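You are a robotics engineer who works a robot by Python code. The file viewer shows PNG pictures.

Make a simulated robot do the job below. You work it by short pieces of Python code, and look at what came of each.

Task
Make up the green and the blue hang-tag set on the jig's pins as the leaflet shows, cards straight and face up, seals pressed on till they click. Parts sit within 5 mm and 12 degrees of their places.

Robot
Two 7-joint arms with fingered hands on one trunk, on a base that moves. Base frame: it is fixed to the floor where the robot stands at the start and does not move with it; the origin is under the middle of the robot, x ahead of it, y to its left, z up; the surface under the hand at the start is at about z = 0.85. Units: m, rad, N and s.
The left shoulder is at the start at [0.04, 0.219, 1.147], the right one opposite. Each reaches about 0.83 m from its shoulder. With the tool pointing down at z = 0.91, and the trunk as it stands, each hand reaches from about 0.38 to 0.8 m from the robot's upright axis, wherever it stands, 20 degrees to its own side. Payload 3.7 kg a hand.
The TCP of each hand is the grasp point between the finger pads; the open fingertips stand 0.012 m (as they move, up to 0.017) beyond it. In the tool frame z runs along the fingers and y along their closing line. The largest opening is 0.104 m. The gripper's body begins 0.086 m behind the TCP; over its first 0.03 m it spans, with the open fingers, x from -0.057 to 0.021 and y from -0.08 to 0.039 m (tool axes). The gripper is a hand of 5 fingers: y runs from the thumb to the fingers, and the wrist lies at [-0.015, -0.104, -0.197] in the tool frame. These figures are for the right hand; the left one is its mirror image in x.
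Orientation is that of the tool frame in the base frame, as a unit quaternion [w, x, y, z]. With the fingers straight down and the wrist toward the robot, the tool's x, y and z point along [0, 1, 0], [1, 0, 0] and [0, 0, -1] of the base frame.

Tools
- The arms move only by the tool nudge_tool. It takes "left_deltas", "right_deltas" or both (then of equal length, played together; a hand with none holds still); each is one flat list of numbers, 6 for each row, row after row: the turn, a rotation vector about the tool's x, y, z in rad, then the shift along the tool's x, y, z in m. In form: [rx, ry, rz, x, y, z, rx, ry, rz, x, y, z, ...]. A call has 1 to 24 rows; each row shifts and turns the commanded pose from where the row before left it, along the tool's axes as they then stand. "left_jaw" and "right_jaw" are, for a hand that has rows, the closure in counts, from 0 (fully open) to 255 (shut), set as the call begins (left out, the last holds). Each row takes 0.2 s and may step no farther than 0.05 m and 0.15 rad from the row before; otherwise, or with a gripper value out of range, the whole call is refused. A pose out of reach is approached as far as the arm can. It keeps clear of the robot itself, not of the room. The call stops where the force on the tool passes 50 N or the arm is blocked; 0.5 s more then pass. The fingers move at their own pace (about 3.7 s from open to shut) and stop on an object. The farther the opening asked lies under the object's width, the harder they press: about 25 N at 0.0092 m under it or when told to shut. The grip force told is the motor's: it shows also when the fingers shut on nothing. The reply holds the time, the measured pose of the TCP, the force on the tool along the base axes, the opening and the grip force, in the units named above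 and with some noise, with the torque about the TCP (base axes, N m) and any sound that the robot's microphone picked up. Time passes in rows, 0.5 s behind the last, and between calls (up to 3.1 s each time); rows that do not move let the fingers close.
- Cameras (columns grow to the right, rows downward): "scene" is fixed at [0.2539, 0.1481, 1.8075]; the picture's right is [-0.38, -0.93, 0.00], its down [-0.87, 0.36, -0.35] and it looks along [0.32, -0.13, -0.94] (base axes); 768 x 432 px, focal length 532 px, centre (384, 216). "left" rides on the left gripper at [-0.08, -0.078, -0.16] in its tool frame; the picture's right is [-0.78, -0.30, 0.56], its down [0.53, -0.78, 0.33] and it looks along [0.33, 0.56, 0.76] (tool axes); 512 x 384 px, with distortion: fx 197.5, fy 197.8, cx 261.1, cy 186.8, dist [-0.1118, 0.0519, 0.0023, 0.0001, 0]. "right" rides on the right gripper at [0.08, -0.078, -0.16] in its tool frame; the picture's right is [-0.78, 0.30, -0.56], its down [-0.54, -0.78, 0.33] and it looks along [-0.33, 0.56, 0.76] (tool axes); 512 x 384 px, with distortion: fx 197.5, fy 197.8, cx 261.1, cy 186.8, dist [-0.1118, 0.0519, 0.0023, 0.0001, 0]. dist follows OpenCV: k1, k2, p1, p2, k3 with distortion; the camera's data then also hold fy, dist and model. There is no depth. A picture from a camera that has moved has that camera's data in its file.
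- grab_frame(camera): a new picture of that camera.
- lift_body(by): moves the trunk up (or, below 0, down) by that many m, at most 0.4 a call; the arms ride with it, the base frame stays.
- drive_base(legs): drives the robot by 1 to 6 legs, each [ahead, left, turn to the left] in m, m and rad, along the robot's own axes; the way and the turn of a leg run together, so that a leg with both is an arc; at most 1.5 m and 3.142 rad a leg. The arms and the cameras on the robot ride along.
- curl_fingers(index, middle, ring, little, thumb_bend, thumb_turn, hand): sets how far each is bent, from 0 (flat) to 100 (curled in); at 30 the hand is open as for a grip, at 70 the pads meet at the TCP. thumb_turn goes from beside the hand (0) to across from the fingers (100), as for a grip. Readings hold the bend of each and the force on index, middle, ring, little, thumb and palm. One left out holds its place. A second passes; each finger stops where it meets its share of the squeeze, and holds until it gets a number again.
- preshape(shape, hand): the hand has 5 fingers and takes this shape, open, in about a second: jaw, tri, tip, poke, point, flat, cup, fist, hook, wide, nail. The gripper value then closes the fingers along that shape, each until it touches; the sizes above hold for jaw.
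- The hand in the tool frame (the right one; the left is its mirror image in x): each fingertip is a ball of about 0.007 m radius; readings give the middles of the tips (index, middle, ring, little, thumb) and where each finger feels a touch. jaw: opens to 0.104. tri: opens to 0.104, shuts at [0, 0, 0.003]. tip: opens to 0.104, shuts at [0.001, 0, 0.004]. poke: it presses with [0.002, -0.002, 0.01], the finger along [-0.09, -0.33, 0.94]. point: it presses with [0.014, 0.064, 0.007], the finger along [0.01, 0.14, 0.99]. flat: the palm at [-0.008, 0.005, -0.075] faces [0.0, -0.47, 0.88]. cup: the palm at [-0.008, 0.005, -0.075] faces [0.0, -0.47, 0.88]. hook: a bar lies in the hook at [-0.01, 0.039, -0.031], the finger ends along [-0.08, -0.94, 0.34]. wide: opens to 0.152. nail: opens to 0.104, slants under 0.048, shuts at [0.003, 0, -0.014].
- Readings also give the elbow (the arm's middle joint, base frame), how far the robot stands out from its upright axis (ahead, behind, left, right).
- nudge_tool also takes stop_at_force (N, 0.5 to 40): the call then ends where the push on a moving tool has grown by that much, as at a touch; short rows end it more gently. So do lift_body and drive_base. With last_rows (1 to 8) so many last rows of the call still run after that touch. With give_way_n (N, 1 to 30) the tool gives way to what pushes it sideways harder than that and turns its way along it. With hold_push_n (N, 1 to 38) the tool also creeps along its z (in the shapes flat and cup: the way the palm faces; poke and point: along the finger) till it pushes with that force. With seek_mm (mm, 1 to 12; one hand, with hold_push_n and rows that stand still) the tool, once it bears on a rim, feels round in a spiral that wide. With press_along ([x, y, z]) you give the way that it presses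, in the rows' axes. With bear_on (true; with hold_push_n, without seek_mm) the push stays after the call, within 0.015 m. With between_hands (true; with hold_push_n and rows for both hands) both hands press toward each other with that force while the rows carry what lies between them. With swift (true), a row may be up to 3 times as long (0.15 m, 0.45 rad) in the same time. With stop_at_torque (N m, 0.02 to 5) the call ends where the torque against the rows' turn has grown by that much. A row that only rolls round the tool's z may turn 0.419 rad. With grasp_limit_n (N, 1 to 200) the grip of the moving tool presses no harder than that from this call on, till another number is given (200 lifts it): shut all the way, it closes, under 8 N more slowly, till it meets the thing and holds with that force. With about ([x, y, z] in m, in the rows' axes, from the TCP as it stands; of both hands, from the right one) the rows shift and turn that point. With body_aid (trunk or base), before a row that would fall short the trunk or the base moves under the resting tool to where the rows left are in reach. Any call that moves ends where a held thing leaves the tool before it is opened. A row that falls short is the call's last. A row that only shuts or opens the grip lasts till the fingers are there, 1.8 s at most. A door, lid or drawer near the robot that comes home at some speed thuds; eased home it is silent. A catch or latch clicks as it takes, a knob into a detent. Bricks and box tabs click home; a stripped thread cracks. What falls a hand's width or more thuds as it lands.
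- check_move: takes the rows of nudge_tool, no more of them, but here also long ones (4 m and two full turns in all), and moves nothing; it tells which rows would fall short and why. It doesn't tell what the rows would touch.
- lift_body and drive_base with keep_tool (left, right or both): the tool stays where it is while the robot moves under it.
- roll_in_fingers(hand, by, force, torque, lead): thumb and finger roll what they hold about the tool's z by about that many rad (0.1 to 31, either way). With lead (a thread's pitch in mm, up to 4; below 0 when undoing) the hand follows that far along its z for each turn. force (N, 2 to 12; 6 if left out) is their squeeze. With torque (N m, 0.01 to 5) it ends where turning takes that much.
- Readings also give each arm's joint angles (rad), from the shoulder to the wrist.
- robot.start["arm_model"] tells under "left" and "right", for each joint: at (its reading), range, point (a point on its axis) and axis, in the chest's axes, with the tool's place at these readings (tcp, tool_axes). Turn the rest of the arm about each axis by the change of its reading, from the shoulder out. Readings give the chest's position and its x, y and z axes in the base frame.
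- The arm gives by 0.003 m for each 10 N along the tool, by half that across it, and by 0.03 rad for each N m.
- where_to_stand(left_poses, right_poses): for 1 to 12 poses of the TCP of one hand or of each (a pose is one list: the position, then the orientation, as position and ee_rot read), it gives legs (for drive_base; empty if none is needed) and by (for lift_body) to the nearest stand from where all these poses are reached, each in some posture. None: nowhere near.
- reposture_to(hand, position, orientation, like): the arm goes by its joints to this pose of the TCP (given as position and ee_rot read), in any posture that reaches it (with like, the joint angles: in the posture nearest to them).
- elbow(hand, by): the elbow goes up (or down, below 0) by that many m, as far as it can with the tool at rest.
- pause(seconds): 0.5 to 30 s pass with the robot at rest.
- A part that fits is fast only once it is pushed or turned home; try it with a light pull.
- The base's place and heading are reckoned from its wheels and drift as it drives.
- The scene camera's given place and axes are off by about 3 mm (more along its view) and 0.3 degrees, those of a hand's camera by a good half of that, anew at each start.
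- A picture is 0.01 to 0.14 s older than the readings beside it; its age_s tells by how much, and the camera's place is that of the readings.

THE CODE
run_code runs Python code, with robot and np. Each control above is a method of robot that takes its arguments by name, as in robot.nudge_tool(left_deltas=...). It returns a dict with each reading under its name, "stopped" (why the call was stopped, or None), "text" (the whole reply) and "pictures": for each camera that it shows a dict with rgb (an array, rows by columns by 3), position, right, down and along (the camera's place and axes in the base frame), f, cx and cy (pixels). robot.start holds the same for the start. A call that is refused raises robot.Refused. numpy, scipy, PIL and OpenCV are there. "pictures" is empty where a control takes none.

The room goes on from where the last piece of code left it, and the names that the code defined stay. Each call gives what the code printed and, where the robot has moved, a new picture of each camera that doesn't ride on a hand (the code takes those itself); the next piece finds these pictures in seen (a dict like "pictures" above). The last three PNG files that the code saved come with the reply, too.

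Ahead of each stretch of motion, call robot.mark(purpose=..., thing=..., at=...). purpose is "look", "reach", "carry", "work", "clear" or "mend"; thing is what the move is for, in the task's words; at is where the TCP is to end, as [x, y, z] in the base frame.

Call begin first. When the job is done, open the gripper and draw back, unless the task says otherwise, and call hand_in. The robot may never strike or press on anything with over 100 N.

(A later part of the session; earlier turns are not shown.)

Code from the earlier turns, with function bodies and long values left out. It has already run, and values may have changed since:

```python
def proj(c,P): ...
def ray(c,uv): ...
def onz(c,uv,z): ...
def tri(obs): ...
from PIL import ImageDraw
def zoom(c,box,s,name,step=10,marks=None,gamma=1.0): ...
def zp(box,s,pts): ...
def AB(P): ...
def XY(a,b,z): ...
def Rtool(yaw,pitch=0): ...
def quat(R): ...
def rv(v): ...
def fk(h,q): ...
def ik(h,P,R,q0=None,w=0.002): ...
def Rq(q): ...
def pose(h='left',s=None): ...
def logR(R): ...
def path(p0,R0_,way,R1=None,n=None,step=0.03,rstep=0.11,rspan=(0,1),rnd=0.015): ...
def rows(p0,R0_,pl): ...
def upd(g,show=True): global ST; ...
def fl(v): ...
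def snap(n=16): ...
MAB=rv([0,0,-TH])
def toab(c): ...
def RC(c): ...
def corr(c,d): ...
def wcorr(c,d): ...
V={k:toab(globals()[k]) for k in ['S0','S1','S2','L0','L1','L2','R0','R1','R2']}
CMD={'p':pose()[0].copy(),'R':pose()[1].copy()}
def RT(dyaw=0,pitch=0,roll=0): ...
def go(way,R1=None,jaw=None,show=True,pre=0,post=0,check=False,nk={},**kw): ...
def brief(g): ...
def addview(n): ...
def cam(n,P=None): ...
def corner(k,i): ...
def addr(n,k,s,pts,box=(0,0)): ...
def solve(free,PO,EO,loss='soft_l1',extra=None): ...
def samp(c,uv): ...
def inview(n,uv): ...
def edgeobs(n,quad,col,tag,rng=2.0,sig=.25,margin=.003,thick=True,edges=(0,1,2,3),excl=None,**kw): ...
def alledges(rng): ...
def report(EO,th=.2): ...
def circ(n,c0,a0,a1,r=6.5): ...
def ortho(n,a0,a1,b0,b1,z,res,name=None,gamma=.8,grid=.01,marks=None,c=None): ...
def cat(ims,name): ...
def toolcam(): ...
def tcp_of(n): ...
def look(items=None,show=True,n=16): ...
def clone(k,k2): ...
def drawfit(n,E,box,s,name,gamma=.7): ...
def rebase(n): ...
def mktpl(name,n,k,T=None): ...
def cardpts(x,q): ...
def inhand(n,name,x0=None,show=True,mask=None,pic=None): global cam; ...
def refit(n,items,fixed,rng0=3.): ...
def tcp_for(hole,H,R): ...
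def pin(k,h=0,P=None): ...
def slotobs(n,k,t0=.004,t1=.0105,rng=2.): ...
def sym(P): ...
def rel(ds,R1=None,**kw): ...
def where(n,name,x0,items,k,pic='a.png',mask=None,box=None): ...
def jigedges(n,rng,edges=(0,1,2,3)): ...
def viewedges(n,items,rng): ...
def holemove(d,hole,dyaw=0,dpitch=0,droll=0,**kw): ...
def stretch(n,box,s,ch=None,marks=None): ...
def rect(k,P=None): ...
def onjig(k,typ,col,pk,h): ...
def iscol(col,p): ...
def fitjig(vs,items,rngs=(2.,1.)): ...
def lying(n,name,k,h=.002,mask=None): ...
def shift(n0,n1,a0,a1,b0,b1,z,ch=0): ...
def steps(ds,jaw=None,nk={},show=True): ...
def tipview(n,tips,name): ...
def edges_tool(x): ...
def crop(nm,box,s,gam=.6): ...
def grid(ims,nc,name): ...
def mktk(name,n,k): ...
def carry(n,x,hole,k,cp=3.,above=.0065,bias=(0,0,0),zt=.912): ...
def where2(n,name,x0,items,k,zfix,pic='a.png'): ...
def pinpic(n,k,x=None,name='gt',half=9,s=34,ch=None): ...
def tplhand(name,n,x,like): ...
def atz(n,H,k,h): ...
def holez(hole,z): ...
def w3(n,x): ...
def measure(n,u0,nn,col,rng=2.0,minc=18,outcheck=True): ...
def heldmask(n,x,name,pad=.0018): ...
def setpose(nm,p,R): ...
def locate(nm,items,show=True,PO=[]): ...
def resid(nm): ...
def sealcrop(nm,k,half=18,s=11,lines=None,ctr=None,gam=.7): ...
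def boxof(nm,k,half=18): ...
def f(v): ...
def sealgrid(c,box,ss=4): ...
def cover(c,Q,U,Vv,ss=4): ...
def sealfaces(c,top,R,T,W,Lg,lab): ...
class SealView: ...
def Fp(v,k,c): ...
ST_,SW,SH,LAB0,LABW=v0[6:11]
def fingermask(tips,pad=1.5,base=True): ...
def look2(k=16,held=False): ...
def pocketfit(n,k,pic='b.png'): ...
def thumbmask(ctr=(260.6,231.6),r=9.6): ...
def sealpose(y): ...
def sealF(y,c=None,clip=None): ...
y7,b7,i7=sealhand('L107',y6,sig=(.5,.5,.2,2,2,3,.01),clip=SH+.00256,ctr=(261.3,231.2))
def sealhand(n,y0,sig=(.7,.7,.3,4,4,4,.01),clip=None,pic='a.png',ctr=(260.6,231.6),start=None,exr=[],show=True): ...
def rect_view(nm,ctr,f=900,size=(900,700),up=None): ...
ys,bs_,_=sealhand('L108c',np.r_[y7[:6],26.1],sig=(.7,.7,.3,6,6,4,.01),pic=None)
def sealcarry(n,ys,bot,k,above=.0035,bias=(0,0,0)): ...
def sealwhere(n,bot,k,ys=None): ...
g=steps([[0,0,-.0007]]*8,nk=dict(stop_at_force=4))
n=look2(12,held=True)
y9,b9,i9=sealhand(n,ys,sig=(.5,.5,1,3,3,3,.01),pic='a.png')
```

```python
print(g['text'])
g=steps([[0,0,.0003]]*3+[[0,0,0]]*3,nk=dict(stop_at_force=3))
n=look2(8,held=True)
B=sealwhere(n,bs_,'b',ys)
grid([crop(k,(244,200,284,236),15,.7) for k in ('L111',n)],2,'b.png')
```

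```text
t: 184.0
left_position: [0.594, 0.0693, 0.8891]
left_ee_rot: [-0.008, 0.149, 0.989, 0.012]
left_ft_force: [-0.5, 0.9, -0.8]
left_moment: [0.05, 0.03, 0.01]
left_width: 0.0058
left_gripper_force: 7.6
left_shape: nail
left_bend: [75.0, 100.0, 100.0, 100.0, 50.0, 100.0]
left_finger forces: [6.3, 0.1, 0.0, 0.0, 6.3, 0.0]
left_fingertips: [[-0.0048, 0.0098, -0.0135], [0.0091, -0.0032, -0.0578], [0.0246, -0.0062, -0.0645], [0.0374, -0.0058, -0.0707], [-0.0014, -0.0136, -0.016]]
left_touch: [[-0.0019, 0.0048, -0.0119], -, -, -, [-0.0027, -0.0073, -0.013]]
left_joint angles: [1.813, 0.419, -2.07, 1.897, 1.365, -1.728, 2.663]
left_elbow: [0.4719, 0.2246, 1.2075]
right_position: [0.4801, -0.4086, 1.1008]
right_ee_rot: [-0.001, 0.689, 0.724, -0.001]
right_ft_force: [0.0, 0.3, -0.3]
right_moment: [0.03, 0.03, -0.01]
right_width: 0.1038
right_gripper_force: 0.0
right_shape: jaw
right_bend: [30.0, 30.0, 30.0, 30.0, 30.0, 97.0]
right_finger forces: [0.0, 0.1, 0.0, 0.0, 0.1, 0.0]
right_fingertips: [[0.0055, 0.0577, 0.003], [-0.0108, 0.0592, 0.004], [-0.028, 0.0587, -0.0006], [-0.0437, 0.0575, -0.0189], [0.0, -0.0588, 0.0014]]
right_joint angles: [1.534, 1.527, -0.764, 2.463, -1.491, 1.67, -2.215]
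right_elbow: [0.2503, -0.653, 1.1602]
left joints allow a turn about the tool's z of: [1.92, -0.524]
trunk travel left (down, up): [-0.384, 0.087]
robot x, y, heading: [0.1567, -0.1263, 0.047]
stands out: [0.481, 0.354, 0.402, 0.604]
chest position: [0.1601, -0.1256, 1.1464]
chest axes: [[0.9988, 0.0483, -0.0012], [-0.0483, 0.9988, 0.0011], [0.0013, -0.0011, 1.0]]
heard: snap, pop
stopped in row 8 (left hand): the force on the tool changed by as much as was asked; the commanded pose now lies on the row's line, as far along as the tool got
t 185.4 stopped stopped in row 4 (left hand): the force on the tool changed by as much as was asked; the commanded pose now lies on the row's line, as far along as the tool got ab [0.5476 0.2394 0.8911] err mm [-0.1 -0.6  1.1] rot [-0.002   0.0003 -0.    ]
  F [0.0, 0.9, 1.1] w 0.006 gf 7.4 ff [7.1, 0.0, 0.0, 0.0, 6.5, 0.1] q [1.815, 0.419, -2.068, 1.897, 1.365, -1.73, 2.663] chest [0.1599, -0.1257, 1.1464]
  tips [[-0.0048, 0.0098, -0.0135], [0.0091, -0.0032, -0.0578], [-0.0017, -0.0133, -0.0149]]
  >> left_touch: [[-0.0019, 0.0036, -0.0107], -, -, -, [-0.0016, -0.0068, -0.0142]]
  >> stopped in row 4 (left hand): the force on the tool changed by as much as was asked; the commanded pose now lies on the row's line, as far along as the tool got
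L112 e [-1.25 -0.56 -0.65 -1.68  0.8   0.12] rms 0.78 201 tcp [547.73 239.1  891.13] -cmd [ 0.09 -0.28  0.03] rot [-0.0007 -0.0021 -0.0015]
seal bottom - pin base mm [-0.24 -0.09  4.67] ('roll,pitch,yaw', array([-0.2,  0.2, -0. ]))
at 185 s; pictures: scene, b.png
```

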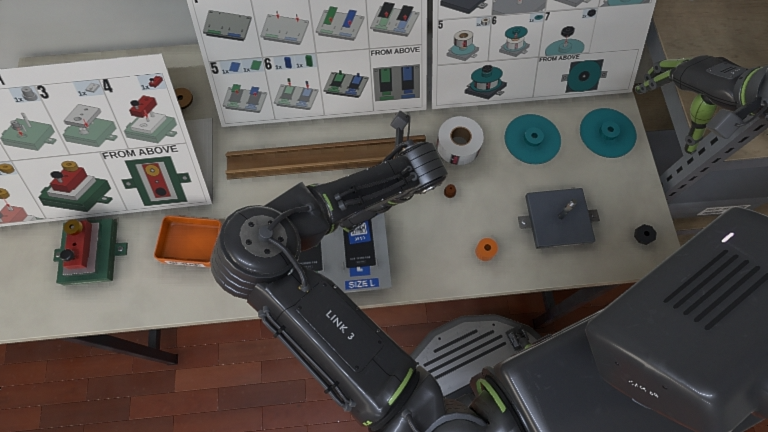

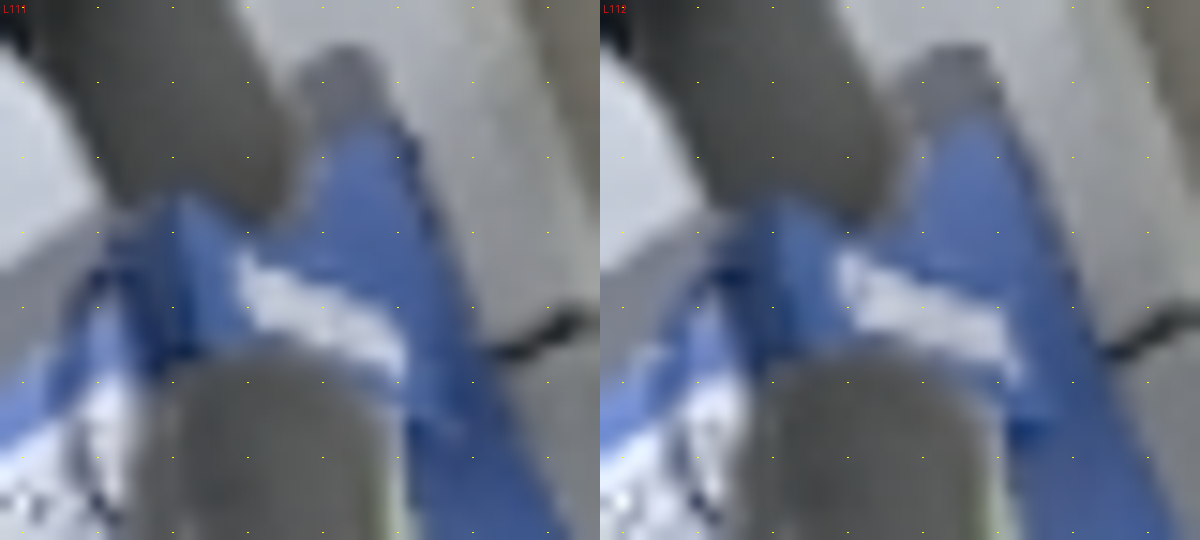

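```python
g=steps([[0,0,.0004]]*2+[[0,0,.0002]]+[[0,0,0]]*3)
n=look2(8,held=True)
B=sealwhere(n,bs_,'b',ys)
grid([crop(k,(244,200,284,236),15,.7) for k in ('L112',n)],2,'b.png')
```

```text
t 186.6 stopped None ab [0.5481 0.2397 0.8914] err mm [ 0.4  0.3 -0.7] rot [ 0.002  -0.0003  0.    ]
  F [-0.5, -0.8, 0.5] w 0.006 gf 7.6 ff [6.8, 0.0, 0.0, 0.0, 6.7, 0.1] q [1.815, 0.421, -2.068, 1.897, 1.365, -1.73, 2.662] chest [0.16, -0.1257, 1.1464]
  tips [[-0.0048, 0.0098, -0.0135], [0.0091, -0.0032, -0.0578], [-0.0017, -0.0133, -0.0149]]
  >> left_mean force: [-0.14, 0.11, 0.54]
  >> left_touch: [[-0.002, 0.0039, -0.0115], -, -, -, [-0.0019, -0.007, -0.0136]]
  >> right_mean force: [0.2, -0.2, 0.13]
L113 e [-1.33 -0.67 -0.7  -1.2   0.3  -0.18] rms 0.79 204 tcp [548.12 239.38 891.37] -cmd [ 0.47  0.01 -0.73] rot [ 0.0004 -0.002  -0.0007]
seal bottom - pin base mm [0.15 0.18 4.91] ('roll,pitch,yaw', array([-0.2,  0.2, -0.1]))
at 187 s; pictures: scene, b.png
```

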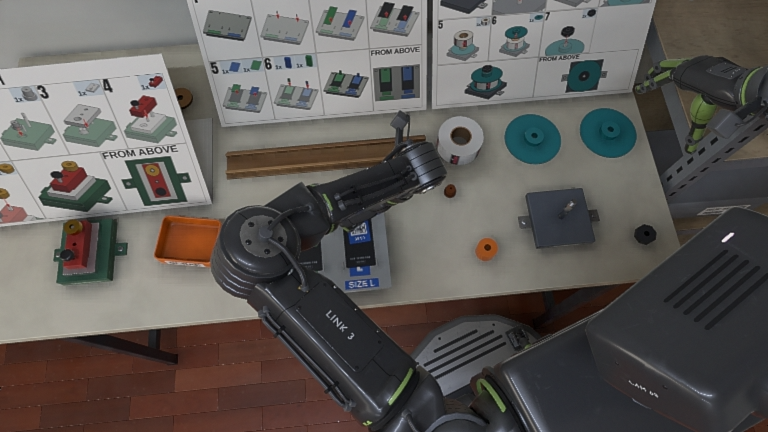

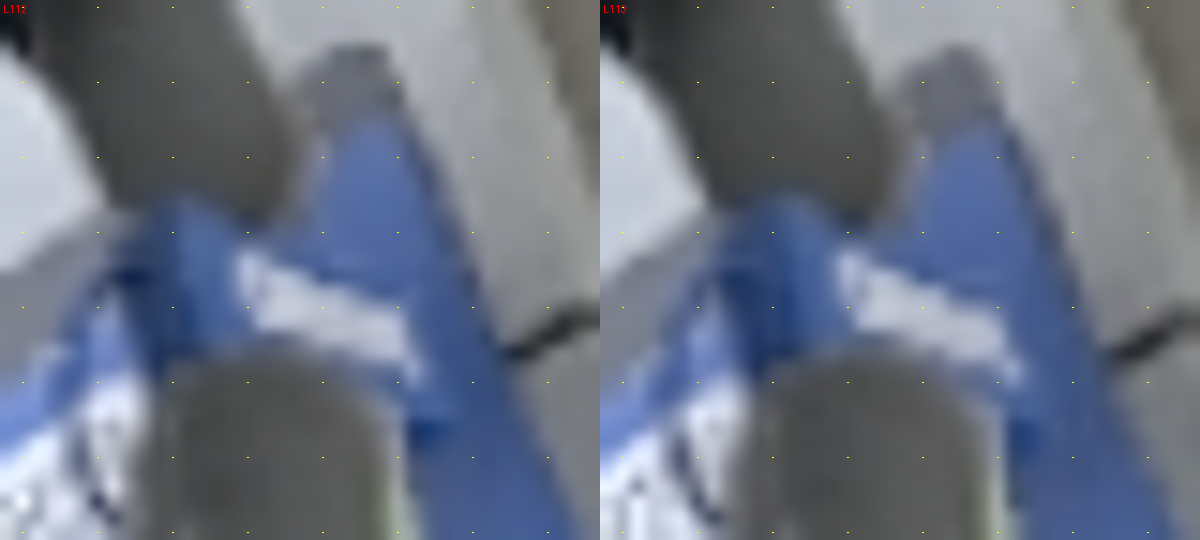

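```python
g=steps([[0,0,.0004]]*3+[[0,0,0]]*3)
n=look2(8,held=True)
B=sealwhere(n,bs_,'b',ys)
grid([crop(k,(244,200,284,236),15,.7) for k in ('L113',n)],2,'b.png')
```

```text
t 187.9 stopped None ab [0.5471 0.2402 0.892 ] err mm [-0.6  0.9 -1.3] rot [0. 0. 0.]
  F [-0.4, 2.0, -0.6] w 0.0047 gf 7.7 ff [7.2, 0.1, 0.0, 0.0, 6.7, 0.0] q [1.817, 0.419, -2.065, 1.897, 1.368, -1.733, 2.662] chest [0.1601, -0.1256, 1.1464]
  tips [[-0.0048, 0.0098, -0.0135], [0.0091, -0.0032, -0.0578], [-0.0038, -0.013, -0.0144]]
  >> left_mean force: [0.06, 0.44, -0.2]
  >> left_touch: [[-0.0032, 0.0038, -0.0118], -, -, -, [-0.0019, -0.0072, -0.0137]]
  >> right_mean force: [0.02, -0.19, 0.13]
L114 e [-0.55 -0.53  0.21 -0.68 -0.77  0.31] rms 0.74 199 tcp [548.   238.86 892.47] -cmd [ 0.36 -0.52 -0.83] rot [-0.0008 -0.0012 -0.0012]
seal bottom - pin base mm [ 0.03 -0.33  6.01] ('roll,pitch,yaw', array([-0.2,  0.2, -0. ]))
at 188 s; pictures: scene, b.png
```

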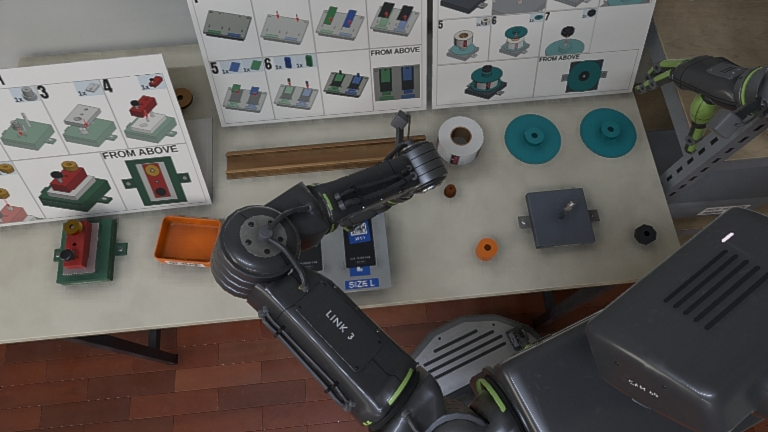

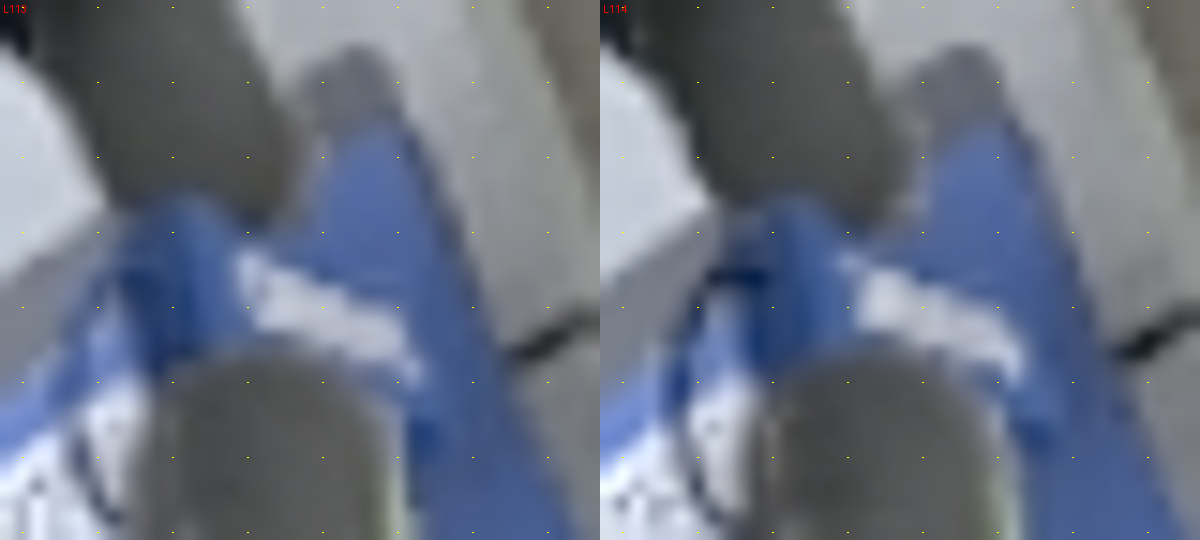

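```python
def labelcen(n):
    a=V[n]['f32'][214:229,257:274]; r=a[...,0]-.5*a[...,2]; U,W=np.meshgrid(np.arange(257,274),np.arange(214,229))
    ok=(abs((W-218.3)-.45*(U-260))<3.6)&(np.hypot(U-261,W-231.5)>9.)
    w=np.clip((r-np.percentile(r[ok],25))/(np.percentile(r[ok],92)-np.percentile(r[ok],25))-.25,0,.6)*ok
    return np.array([(w*U).sum(),(w*W).sum()])/w.sum()
for nm in ('L108','L109','L110','L111','L112','L113','L114'):
    lc=labelcen(nm); P=pin('b')+[ST_/2,0,.0036+.013]
    print(nm,np.round(lc,2),'a seal fixed on the pin would show at',np.round(proj(cam(nm),P)[0],2),'diff',np.round(lc-proj(cam(nm),P)[0],2),'tcp z',round(tcp_of(nm)[0][2]*1e3,2))
for nm in ('L110','L111','L112','L113','L114'):
    y9,b9,i9=sealhand(nm,ys,sig=(.7,.7,.01,3,3,3,.01),pic=None); sealwhere(nm,b9,'b',y9)
grid([crop(k,(244,204,280,236),11,.7) for k in ('L109','L110','L111','L112','L113','L114')],3,'b.png')
grid([crop(k,(225,170,345,300),3,.7) for k in ('L110','L111','L114')],3,'a.png')
```

```text
L108 [265.7  221.15] a seal fixed on the pin would show at [257.86 189.84] diff [ 7.85 31.31] tcp z 900.99
L109 [265.01 221.08] a seal fixed on the pin would show at [271.16 223.72] diff [-6.16 -2.64] tcp z 900.91
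L110 [265.   221.04] a seal fixed on the pin would show at [266.29 221.58] diff [-1.29 -0.55] tcp z 892.83
L111 [264.84 220.89] a seal fixed on the pin would show at [264.93 221.22] diff [-0.09 -0.33] tcp z 890.09
L112 [265.05 220.62] a seal fixed on the pin would show at [265.72 220.96] diff [-0.67 -0.35] tcp z 891.13
L113 [265.03 220.77] a seal fixed on the pin would show at [265.63 221.48] diff [-0.6  -0.72] tcp z 891.37
L114 [265.78 221.04] a seal fixed on the pin would show at [266.21 221.18] diff [-0.43 -0.14] tcp z 892.47
L110 seal [ 2.51 -1.73 13.36 -2.5  -2.7  -1.69 26.1 ] sd [0.08 0.12 0.01 0.71 0.54 1.43 0.01] bottom tool [-3.44 -2.62  6.7 ] px [270.68 225.14] rms 1.3
seal bottom - pin base mm [ 0.88 -0.48  6.39] ('roll,pitch,yaw', array([-1.3, -1.8, -1.7]))
L111 seal [ 2.27 -1.01 13.36 -5.03 -3.55 -3.85 26.1 ] sd [0.08 0.11 0.01 0.66 0.43 1.4  0.01] bottom tool [-3.45 -2.81  6.62] px [270.71 225.29] rms 1.56
seal bottom - pin base mm [ 0.67 -0.26  3.71] ('roll,pitch,yaw', array([-3.7, -2.5, -3.9]))
L112 seal [ 2.41 -1.63 13.36 -1.77 -5.36 -0.94 26.1 ] sd [0.07 0.11 0.01 0.71 0.43 1.42 0.01] bottom tool [-4.28 -2.26  6.64] px [271.21 224.4 ] rms 1.69
seal bottom - pin base mm [ 1.18 -0.06  4.73] ('roll,pitch,yaw', array([-0.4, -4.3, -1. ]))
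L113 seal [ 2.53 -1.61 13.36 -1.68 -3.62 -2.23 26.1 ] sd [0.08 0.11 0.01 0.74 0.5  1.58 0.01] bottom tool [-3.79 -2.23  6.69] px [270.82 224.62] rms 1.53
seal bottom - pin base mm [1.07 0.25 4.94] ('roll,pitch,yaw', array([-0.4, -2.6, -2.4]))
L114 seal [ 3.45 -2.34 13.36 -2.1  -2.85 -0.2  26.1 ] sd [0.08 0.12 0.01 0.73 0.48 1.37 0.01] bottom tool [-4.45 -3.08  6.7 ] px [271.65 225.07] rms 1.1
seal bottom - pin base mm [ 1.6  -1.12  5.99] ('roll,pitch,yaw', array([-0.7, -1.8, -0.3]))
at 188 s; pictures: b.png, a.png
```

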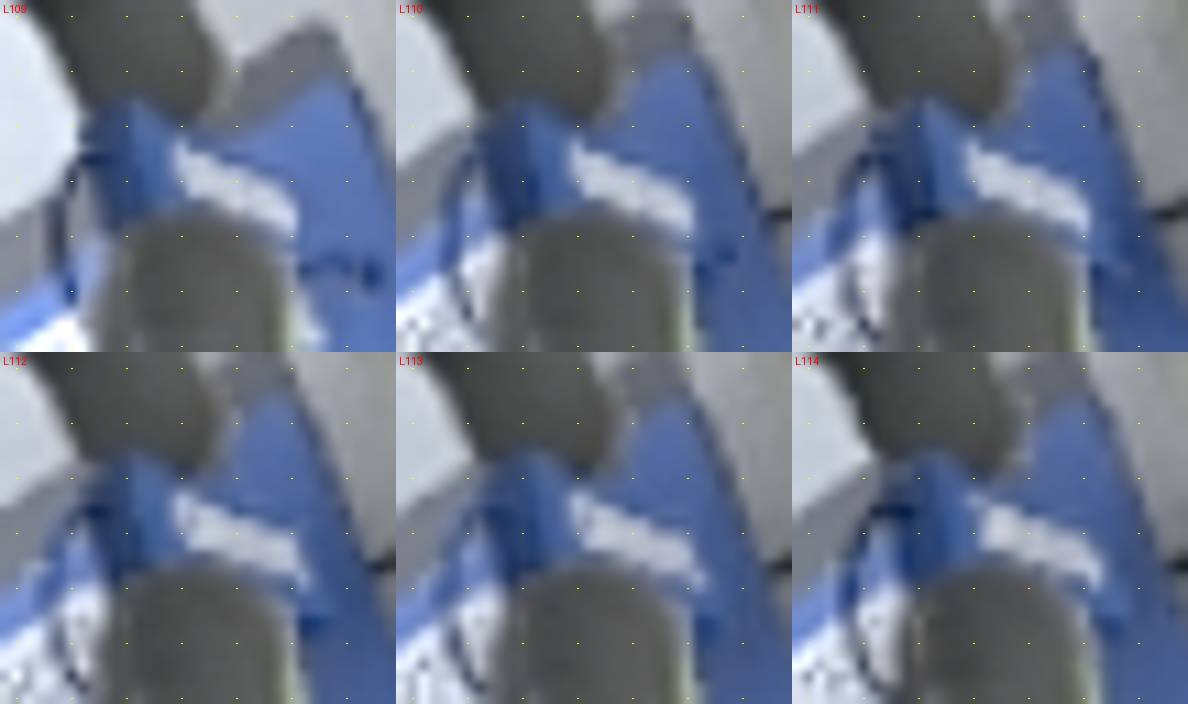

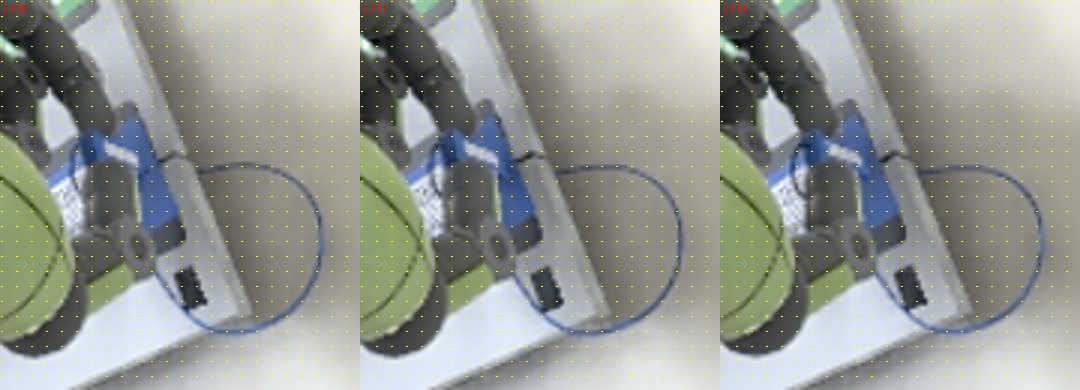

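```python
def sealstate(nm,k='b'):
    lc=labelcen(nm); P=pin(k)+[ST_/2,0,.0036+.013]
    print(nm,'label',np.round(lc,2),'diff to fixed',np.round(lc-proj(cam(nm),P)[0],2),'tcp z',round(tcp_of(nm)[0][2]*1e3,2))
g=steps([[0,0,.0005]]*3+[[0,0,0]]*3,nk=dict(stop_at_force=5))
n=look2(8,held=True); sealstate(n)
grid([crop(k,(244,200,284,236),15,.7) for k in ('L114',n)],2,'b.png')
```

```text
t 189.3 stopped None ab [0.5471 0.2405 0.8937] err mm [-0.5  1.1 -1.1] rot [ 0.002  -0.0003  0.    ]
  F [0.2, -0.1, 0.2] w 0.0046 gf 7.2 ff [7.3, 0.0, 0.0, 0.0, 6.9, 0.0] q [1.819, 0.422, -2.063, 1.899, 1.37, -1.735, 2.66] chest [0.1601, -0.1257, 1.1464]
  tips [[-0.0048, 0.0098, -0.0135], [0.0091, -0.0032, -0.0578], [-0.0038, -0.013, -0.0144]]
  >> left_mean force: [0.17, 0.31, 0.04]
  >> left_touch: [[-0.0036, 0.0036, -0.01], -, -, -, [-0.0021, -0.0072, -0.0126]]
  >> right_mean force: [-0.22, -0.22, -0.13]
L115 e [-0.26 -1.19 -1.31 -0.57 -1.48 -0.04] rms 0.79 215 tcp [547.99 239.1  893.98] -cmd [ 0.35 -0.27 -0.82] rot [-0.0001 -0.0027 -0.0012]
L115 label [265.79 221.05] diff to fixed [-1.4  -0.69] tcp z 893.98
at 191 s; pictures: scene, b.png
```

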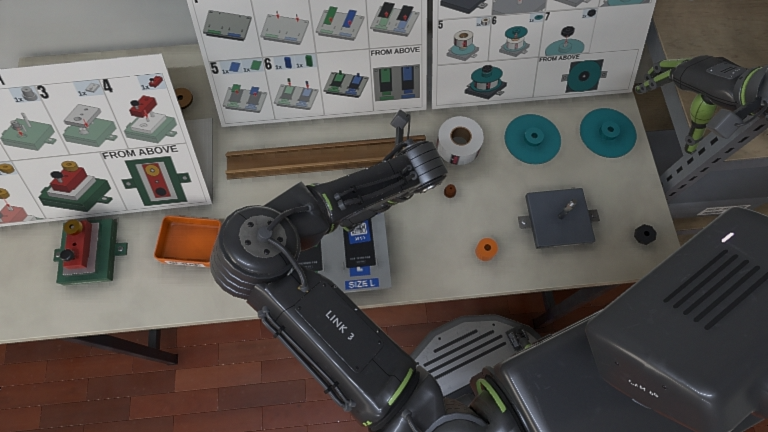

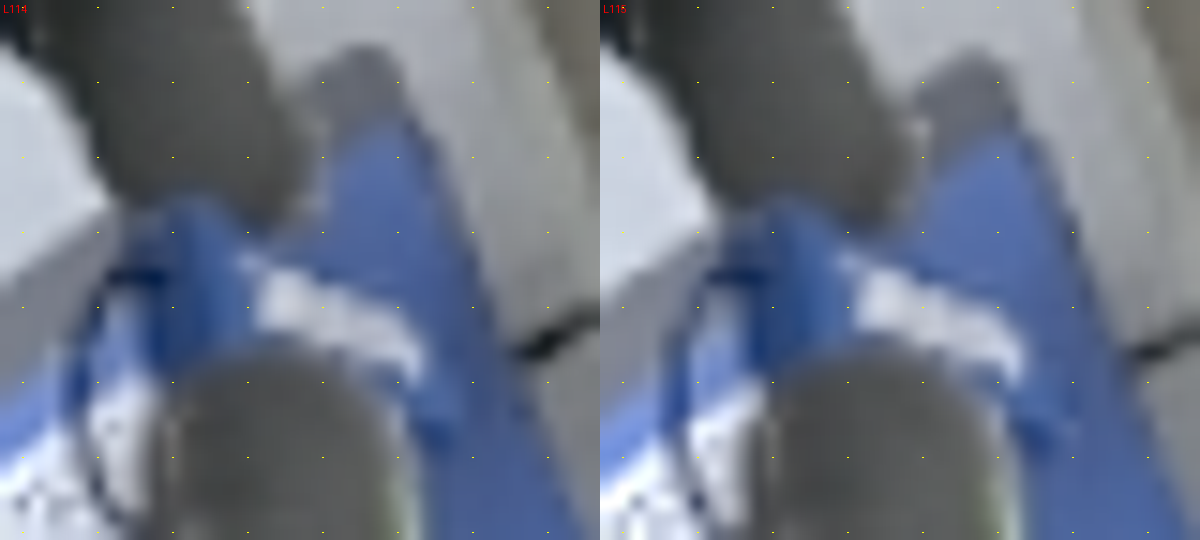

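```python
robot.mark(purpose='mend',thing='blue seal',at=fl(CMD['p']-[0,0,.005]))
g=rel([[0,0,.005]],n=3)
n=look2(12,held=True); sealstate(n)
y9,b9,i9=sealhand(n,ys,sig=(.7,.7,.01,3,3,3,.01),pic='a.png'); sealwhere(n,b9,'b',y9)
grid([crop(k,(244,200,284,236),15,.7) for k in ('L109',n)],2,'b.png')
```

```text
t 191.7 stopped None ab [0.5485 0.2396 0.8974] err mm [ 0.9  0.3 -2.4] rot [ 0.002  -0.0003  0.    ]
  F [0.1, -0.2, 0.7] w 0.0046 gf 7.3 ff [7.0, 0.0, 0.0, 0.1, 7.0, 0.1] q [1.827, 0.424, -2.058, 1.902, 1.377, -1.74, 2.656] chest [0.1601, -0.1257, 1.1464]
  tips [[-0.0048, 0.0098, -0.0135], [0.0091, -0.0032, -0.0578], [-0.0038, -0.013, -0.0144]]
  >> left_touch: [[-0.0028, 0.0042, -0.0106], -, -, -, [-0.0015, -0.0074, -0.0129]]
L116 e [-0.72 -0.38 -0.12 -0.01 -1.16  1.72] rms 0.82 214 tcp [548.1  238.82 898.9 ] -cmd [ 0.45 -0.55 -0.9 ] rot [ 0.0013 -0.0036 -0.0013]
L116 label [265.79 221.04] diff to fixed [-4.06 -1.58] tcp z 898.9
L116 seal [ 3.34 -2.51 13.36 -2.39 -4.39  1.72 26.1 ] sd [0.08 0.13 0.01 0.76 0.56 1.34 0.01] bottom tool [-4.89 -3.32  6.66] px [272.08 225.07] rms 1.75
seal bottom - pin base mm [ 2.16 -1.41 12.45] ('roll,pitch,yaw', array([-1.1, -3.5,  1.6]))
at 192 s; pictures: scene, a.png, b.png
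```

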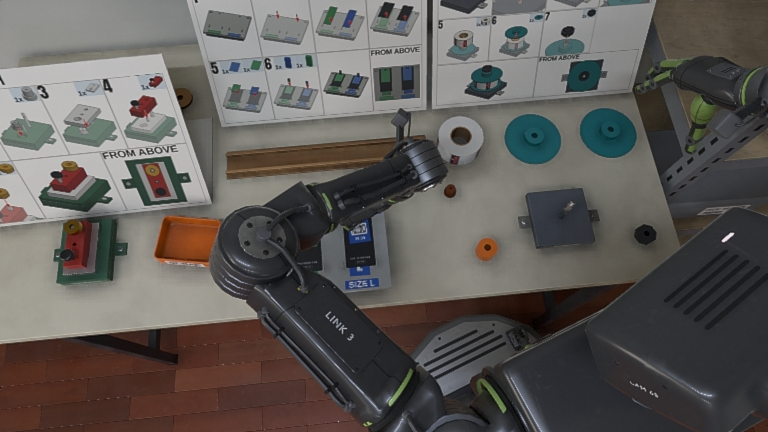

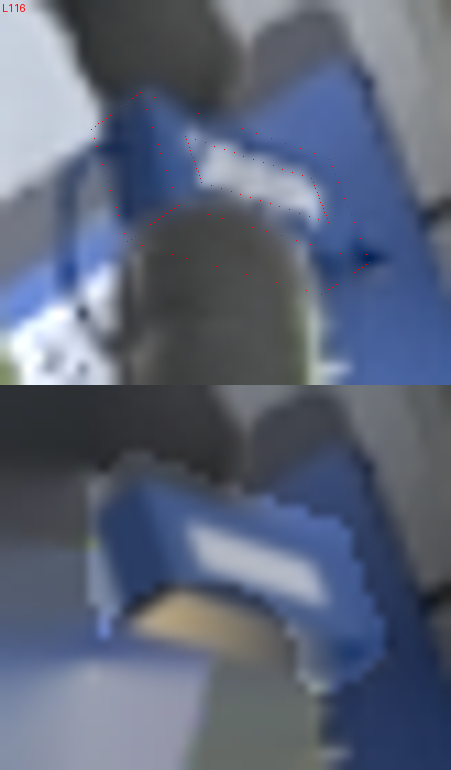

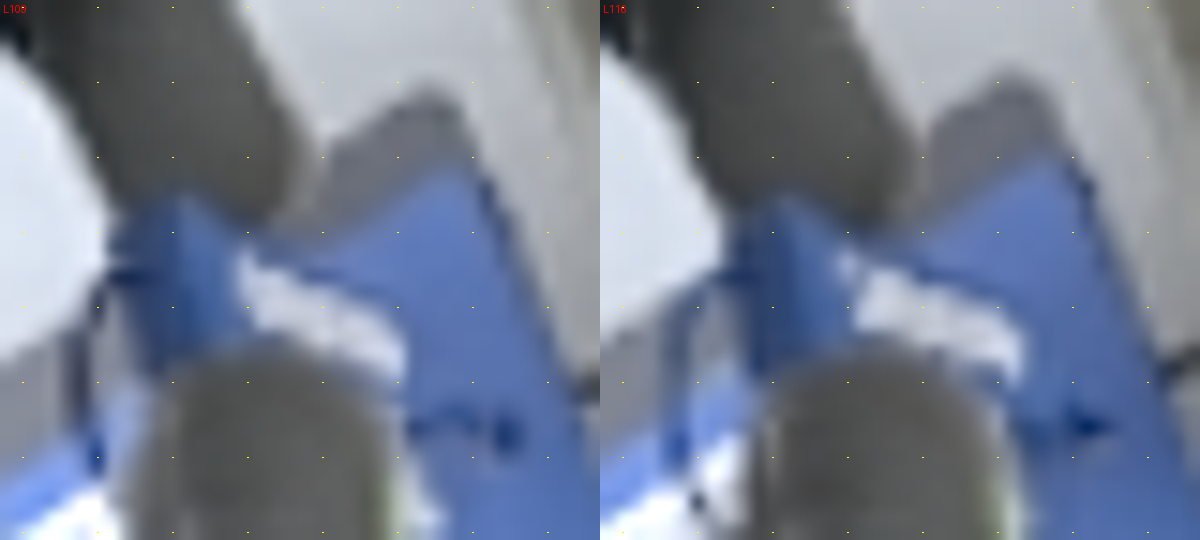

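```python
g=steps([[0,.0001,-.001]]+[[0,0,-.0009]]*6,nk=dict(stop_at_force=2))
n=look2(8,held=True); sealstate(n)
grid([crop(k,(244,200,284,236),15,.7) for k in ('L116',n)],2,'b.png')
```

```text
t 192.9 stopped stopped in row 3 (left hand): the force on the tool changed by as much as was asked; the commanded pose now lies on the row's line, as far along as the tool got ab [0.5473 0.2405 0.8964] err mm [-0.4  1.   3. ] rot [ 0.002  -0.0003  0.    ]
  F [-0.3, -0.1, 0.0] w 0.0046 gf 7.2 ff [7.3, 0.0, 0.0, 0.0, 7.3, 0.0] q [1.826, 0.424, -2.058, 1.904, 1.375, -1.74, 2.656] chest [0.1601, -0.1256, 1.1464]
  tips [[-0.004, 0.0085, -0.0135], [0.0091, -0.0032, -0.0578], [-0.0038, -0.013, -0.0144]]
  >> left_touch: [[-0.0029, 0.0034, -0.011], -, -, -, [-0.002, -0.007, -0.0136]]
  >> stopped in row 3 (left hand): the force on the tool changed by as much as was asked; the commanded pose now lies on the row's line, as far along as the tool got
L117 e [-0.94 -0.6  -0.9  -0.25 -1.85  1.62] rms 0.86 210 tcp [547.6  238.83 897.62] -cmd [ 0.31 -1.69  1.22] rot [-0.001  -0.0018 -0.0016]
L117 label [265.73 221.19] diff to fixed [-3.8  -0.91] tcp z 897.62
at 193 s; pictures: scene, b.png
```

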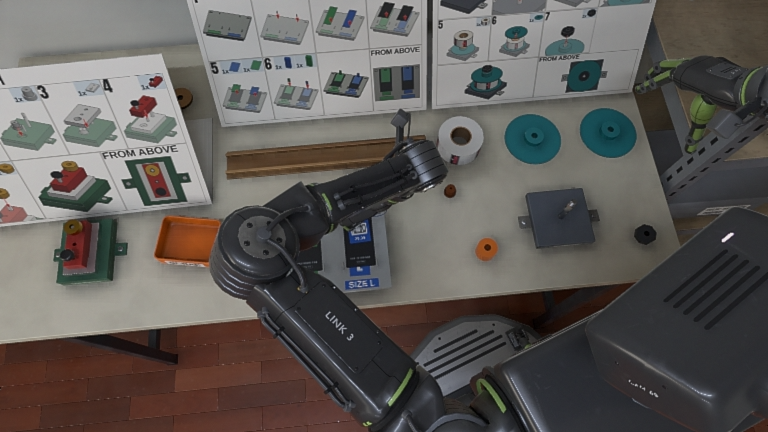

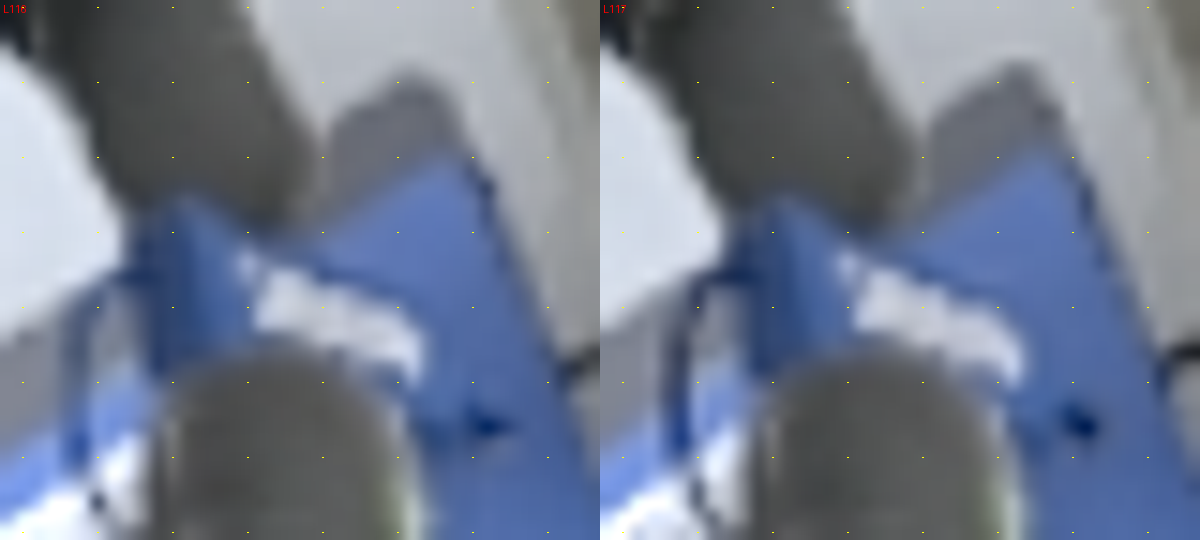

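```python
g=steps([[0,.0004,0],[0,.0003,0]]+[[0,0,-.0006]]*6,nk=dict(stop_at_force=2))
n=look2(8,held=True); sealstate(n)
grid([crop(k,(244,200,284,236),15,.7) for k in ('L117',n)],2,'b.png')
```

```text
t 195.4 stopped stopped in row 8 (left hand): the force on the tool changed by as much as was asked; the commanded pose now lies on the row's line, as far along as the tool got ab [0.5479 0.2401 0.8947] err mm [ 0.7 -1.1  1.9] rot [0. 0. 0.]
  F [-0.3, 0.1, 0.2] w 0.0046 gf 7.3 ff [7.5, 0.0, 0.0, 0.0, 7.5, 0.0] q [1.82, 0.424, -2.058, 1.901, 1.372, -1.738, 2.656] chest [0.1601, -0.1257, 1.1464]
  tips [[-0.0042, 0.0079, -0.0133], [0.0091, -0.0032, -0.0578], [-0.0038, -0.013, -0.0144]]
  >> left_touch: [[-0.0032, 0.0037, -0.0109], -, -, -, [-0.0025, -0.0067, -0.013]]
  >> stopped in row 8 (left hand): the force on the tool changed by as much as was asked; the commanded pose now lies on the row's line, as far along as the tool got
L118 e [ 0.37 -0.44 -0.72 -0.17 -1.29  2.34] rms 0.79 212 tcp [548.15 239.4  896.23] -cmd [ 0.21 -0.7   1.53] rot [-0.0001 -0.0027 -0.0014]
L118 label [265.71 221.26] diff to fixed [-2.76 -1.34] tcp z 896.23
at 196 s; pictures: scene, b.png
```

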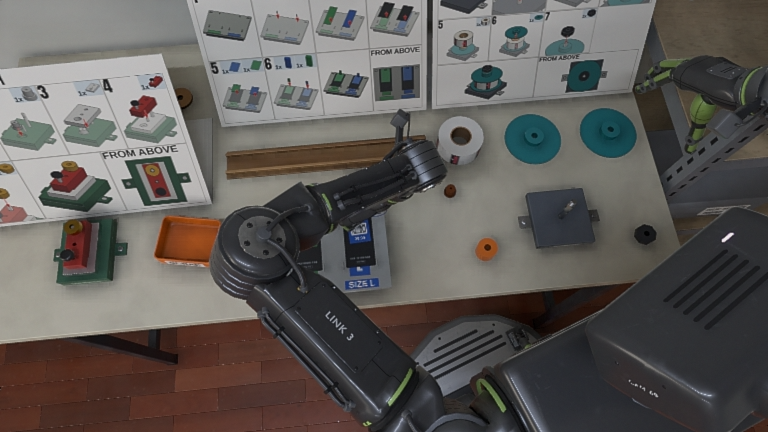

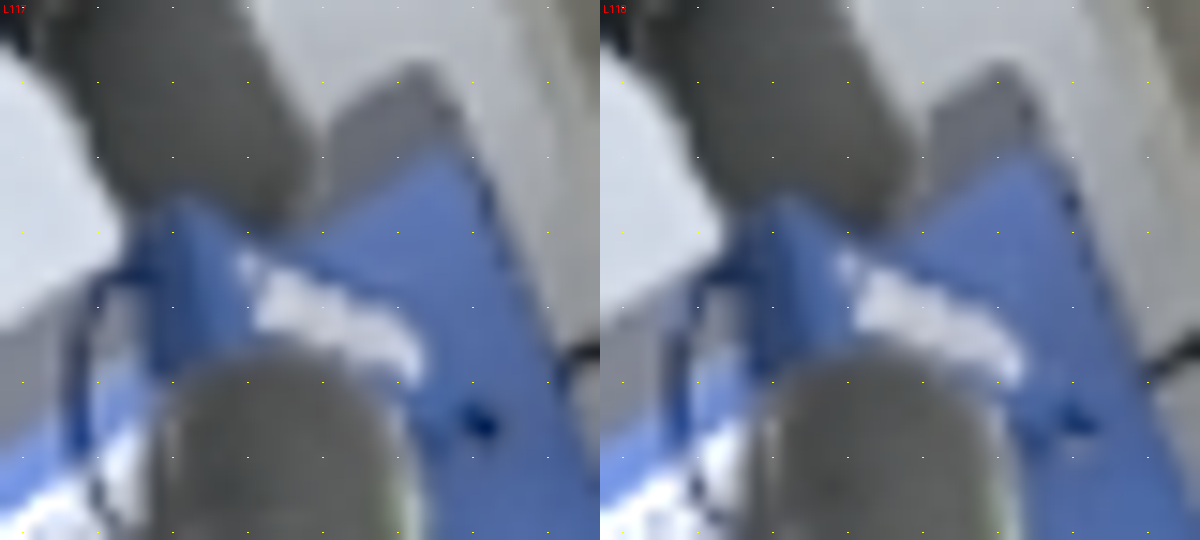

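```python
def push(dz,da=0,db=0,k='b',nrow=3,**kw):
    global n,g
    n0=n
    g=steps([[da*1e-3/nrow,db*1e-3/nrow,dz*1e-3/nrow]]*nrow+[[0,0,0]]*3,**kw)
    n=look2(8,held=True); sealstate(n,k)
    grid([crop(q,(244,200,284,236),15,.7) for q in (n0,n)],2,'b.png')
push(-1.8,da=-.3,nk=dict(stop_at_force=9))
```

```text
t 196.9 stopped None ab [0.5473 0.2405 0.8944] err mm [-0.4  0.4  1.5] rot [-0.0003 -0.002  -0.    ]
  F [-0.1, 1.8, 2.6] w 0.0048 gf 7.9 ff [7.4, 0.0, 0.0, 0.1, 7.3, 0.0] q [1.819, 0.424, -2.059, 1.901, 1.368, -1.738, 2.658] chest [0.1598, -0.1258, 1.1464]
  tips [[-0.0043, 0.0078, -0.0127], [0.0091, -0.0032, -0.0578], [-0.0038, -0.013, -0.0144]]
  >> left_mean force: [0.15, 0.41, 3.11]
  >> left_touch: [[-0.0043, 0.0039, -0.0135], -, -, -, [-0.003, -0.0069, -0.014]]
  >> right_mean force: [0.14, -0.23, -0.19]
L119 e [-0.08 -0.56 -0.67 -0.68 -1.42  1.08] rms 0.76 217 tcp [547.74 239.42 895.33] -cmd [ 0.09 -0.68  2.43] rot [-0.0007 -0.0041 -0.0018]
L119 label [264.99 220.84] diff to fixed [-3.32 -1.37] tcp z 895.33
at 198 s; pictures: scene, b.png
```

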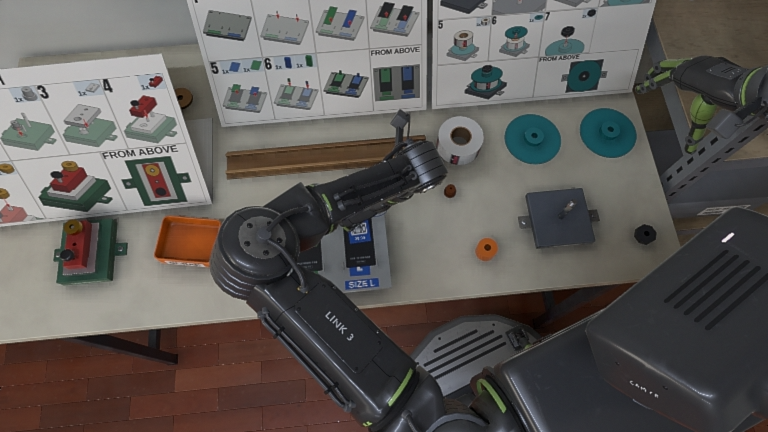

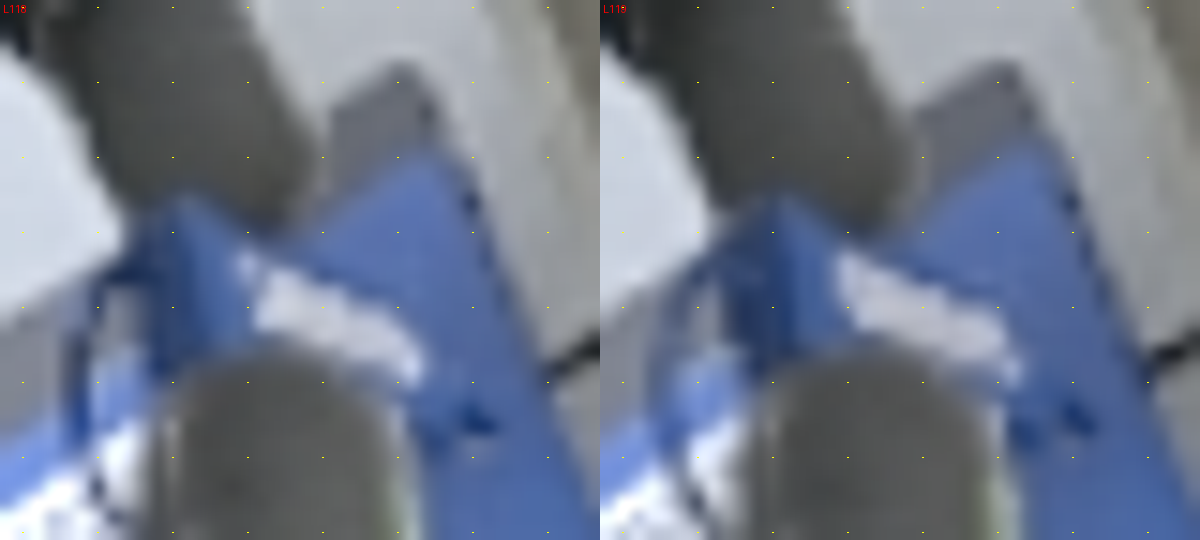

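```python
n=look2(24,held=True)
ims=[]
for nm,dz in (('L109',0),('L110',0),('L111',0),('L113',0),('L115',1.3),('L116',1.3),('L117',1.2),('L118',1.1),(n,0)):
    y9,b9,i9=sealhand(nm,ys-[0,0,dz,0,0,0,0],sig=(.9,.9,.01,3,3,3,.01),pic=None,exr=[(274,223,281,232)],ctr=(261.2,231.8)); sealwhere(nm,b9,'b',y9); ims.append(i9)
cat([ims[1],ims[-2],ims[-1]],'a.png')
def crop2(nm,k='b'):
    box=(244,204,284,236); s=15; im=crop(nm,box,s,.7); d=ImageDraw.Draw(im)
    for h,c in ((.0024,'cyan'),(.0097,'yellow')):
        X,Y=(proj(cam(nm),pin(k)+[0,0,h])[0]-box[:2]+.5)*s; d.line([X-4,Y,X+4,Y],fill=c); d.line([X,Y-4,X,Y+4],fill=c)
    return im
grid([crop2(q) for q in ('L109','L110','L118',n)],2,'b.png')
```

```text
L120 e [-0.08 -0.49 -0.71 -0.91 -1.37  1.13] rms 0.77 215 tcp [547.72 239.38 895.34] -cmd [ 0.08 -0.71  2.44] rot [-0.0009 -0.0042 -0.0017]
L109 seal [ 2.64 -1.89 13.36 -1.85 -1.3   0.57 26.1 ] sd [0.08 0.13 0.01 0.73 0.49 1.28 0.01] bottom tool [-3.1  -2.53  6.72] px [270.39 225.23] rms 1.24
seal bottom - pin base mm [ 0.43  0.11 14.45] ('roll,pitch,yaw', array([-0.5, -0.3,  0.5]))
L110 seal [ 2.48 -1.48 13.36 -4.13 -2.85 -1.34 26.1 ] sd [0.08 0.12 0.01 0.76 0.51 1.42 0.01] bottom tool [-3.46 -2.94  6.66] px [270.78 225.41] rms 1.25
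seal bottom - pin base mm [ 0.9  -0.8   6.42] ('roll,pitch,yaw', array([-2.9, -1.9, -1.4]))
L111 seal [ 2.29 -1.24 13.36 -4.13 -3.49 -2.8  26.1 ] sd [0.08 0.12 0.01 0.75 0.47 1.4  0.01] bottom tool [-3.48 -2.72  6.65] px [270.72 225.2 ] rms 1.45
seal bottom - pin base mm [ 0.7  -0.17  3.69] ('roll,pitch,yaw', array([-2.8, -2.4, -2.9]))
L113 seal [ 2.56 -1.32 13.36 -3.81 -3.78 -2.42 26.1 ] sd [0.08 0.13 0.01 0.85 0.55 1.65 0.01] bottom tool [-3.86 -2.68  6.65] px [271.01 224.99] rms 1.44
seal bottom - pin base mm [ 1.13 -0.21  4.96] ('roll,pitch,yaw', array([-2.5, -2.7, -2.5]))
L115 seal [ 2.79 -1.77 12.06 -2.63 -3.58  0.54 26.1 ] sd [0.07 0.11 0.01 0.72 0.47 1.37 0.01] bottom tool [-4.05 -2.69  7.98] px [271.87 225.15] rms 1.28
seal bottom - pin base mm [ 1.19 -0.46  6.24] ('roll,pitch,yaw', array([-1.3, -2.6,  0.5]))
L116 seal [ 2.73 -1.91 12.06 -2.54 -4.75  1.48 26.1 ] sd [0.09 0.12 0.01 0.79 0.62 1.42 0.01] bottom tool [-4.4  -2.78  7.95] px [272.17 225.06] rms 1.74
seal bottom - pin base mm [ 1.65 -0.84 11.18] ('roll,pitch,yaw', array([-1.3, -3.8,  1.4]))
L117 seal [ 2.73 -1.94 12.16 -2.71 -3.8   0.62 26.1 ] sd [0.08 0.12 0.01 0.75 0.47 1.39 0.01] bottom tool [-4.07 -2.88  7.87] px [271.89 225.3 ] rms 1.67
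seal bottom - pin base mm [ 0.81 -0.93  9.98] ('roll,pitch,yaw', array([-1.4, -2.8,  0.6]))
L118 seal [ 2.71 -2.01 12.26 -2.8  -3.65  0.92 26.1 ] sd [0.08 0.12 0.01 0.77 0.54 1.34 0.01] bottom tool [-4.   -2.98  7.77] px [271.81 225.39] rms 1.65
seal bottom - pin base mm [ 1.3  -0.47  8.69] ('roll,pitch,yaw', array([-1.6, -2.7,  0.8]))
L120 seal [ 2.77 -1.79 13.36 -3.12 -3.72 -1.09 26.1 ] sd [0.08 0.12 0.01 0.84 0.53 1.3  0.01] bottom tool [-4.07 -2.9   6.67] px [271.26 225.09] rms 1.41
seal bottom - pin base mm [ 0.97 -0.42  8.92] ('roll,pitch,yaw', array([-1.9, -2.8, -1.1]))
at 198 s; pictures: a.png, b.png
```

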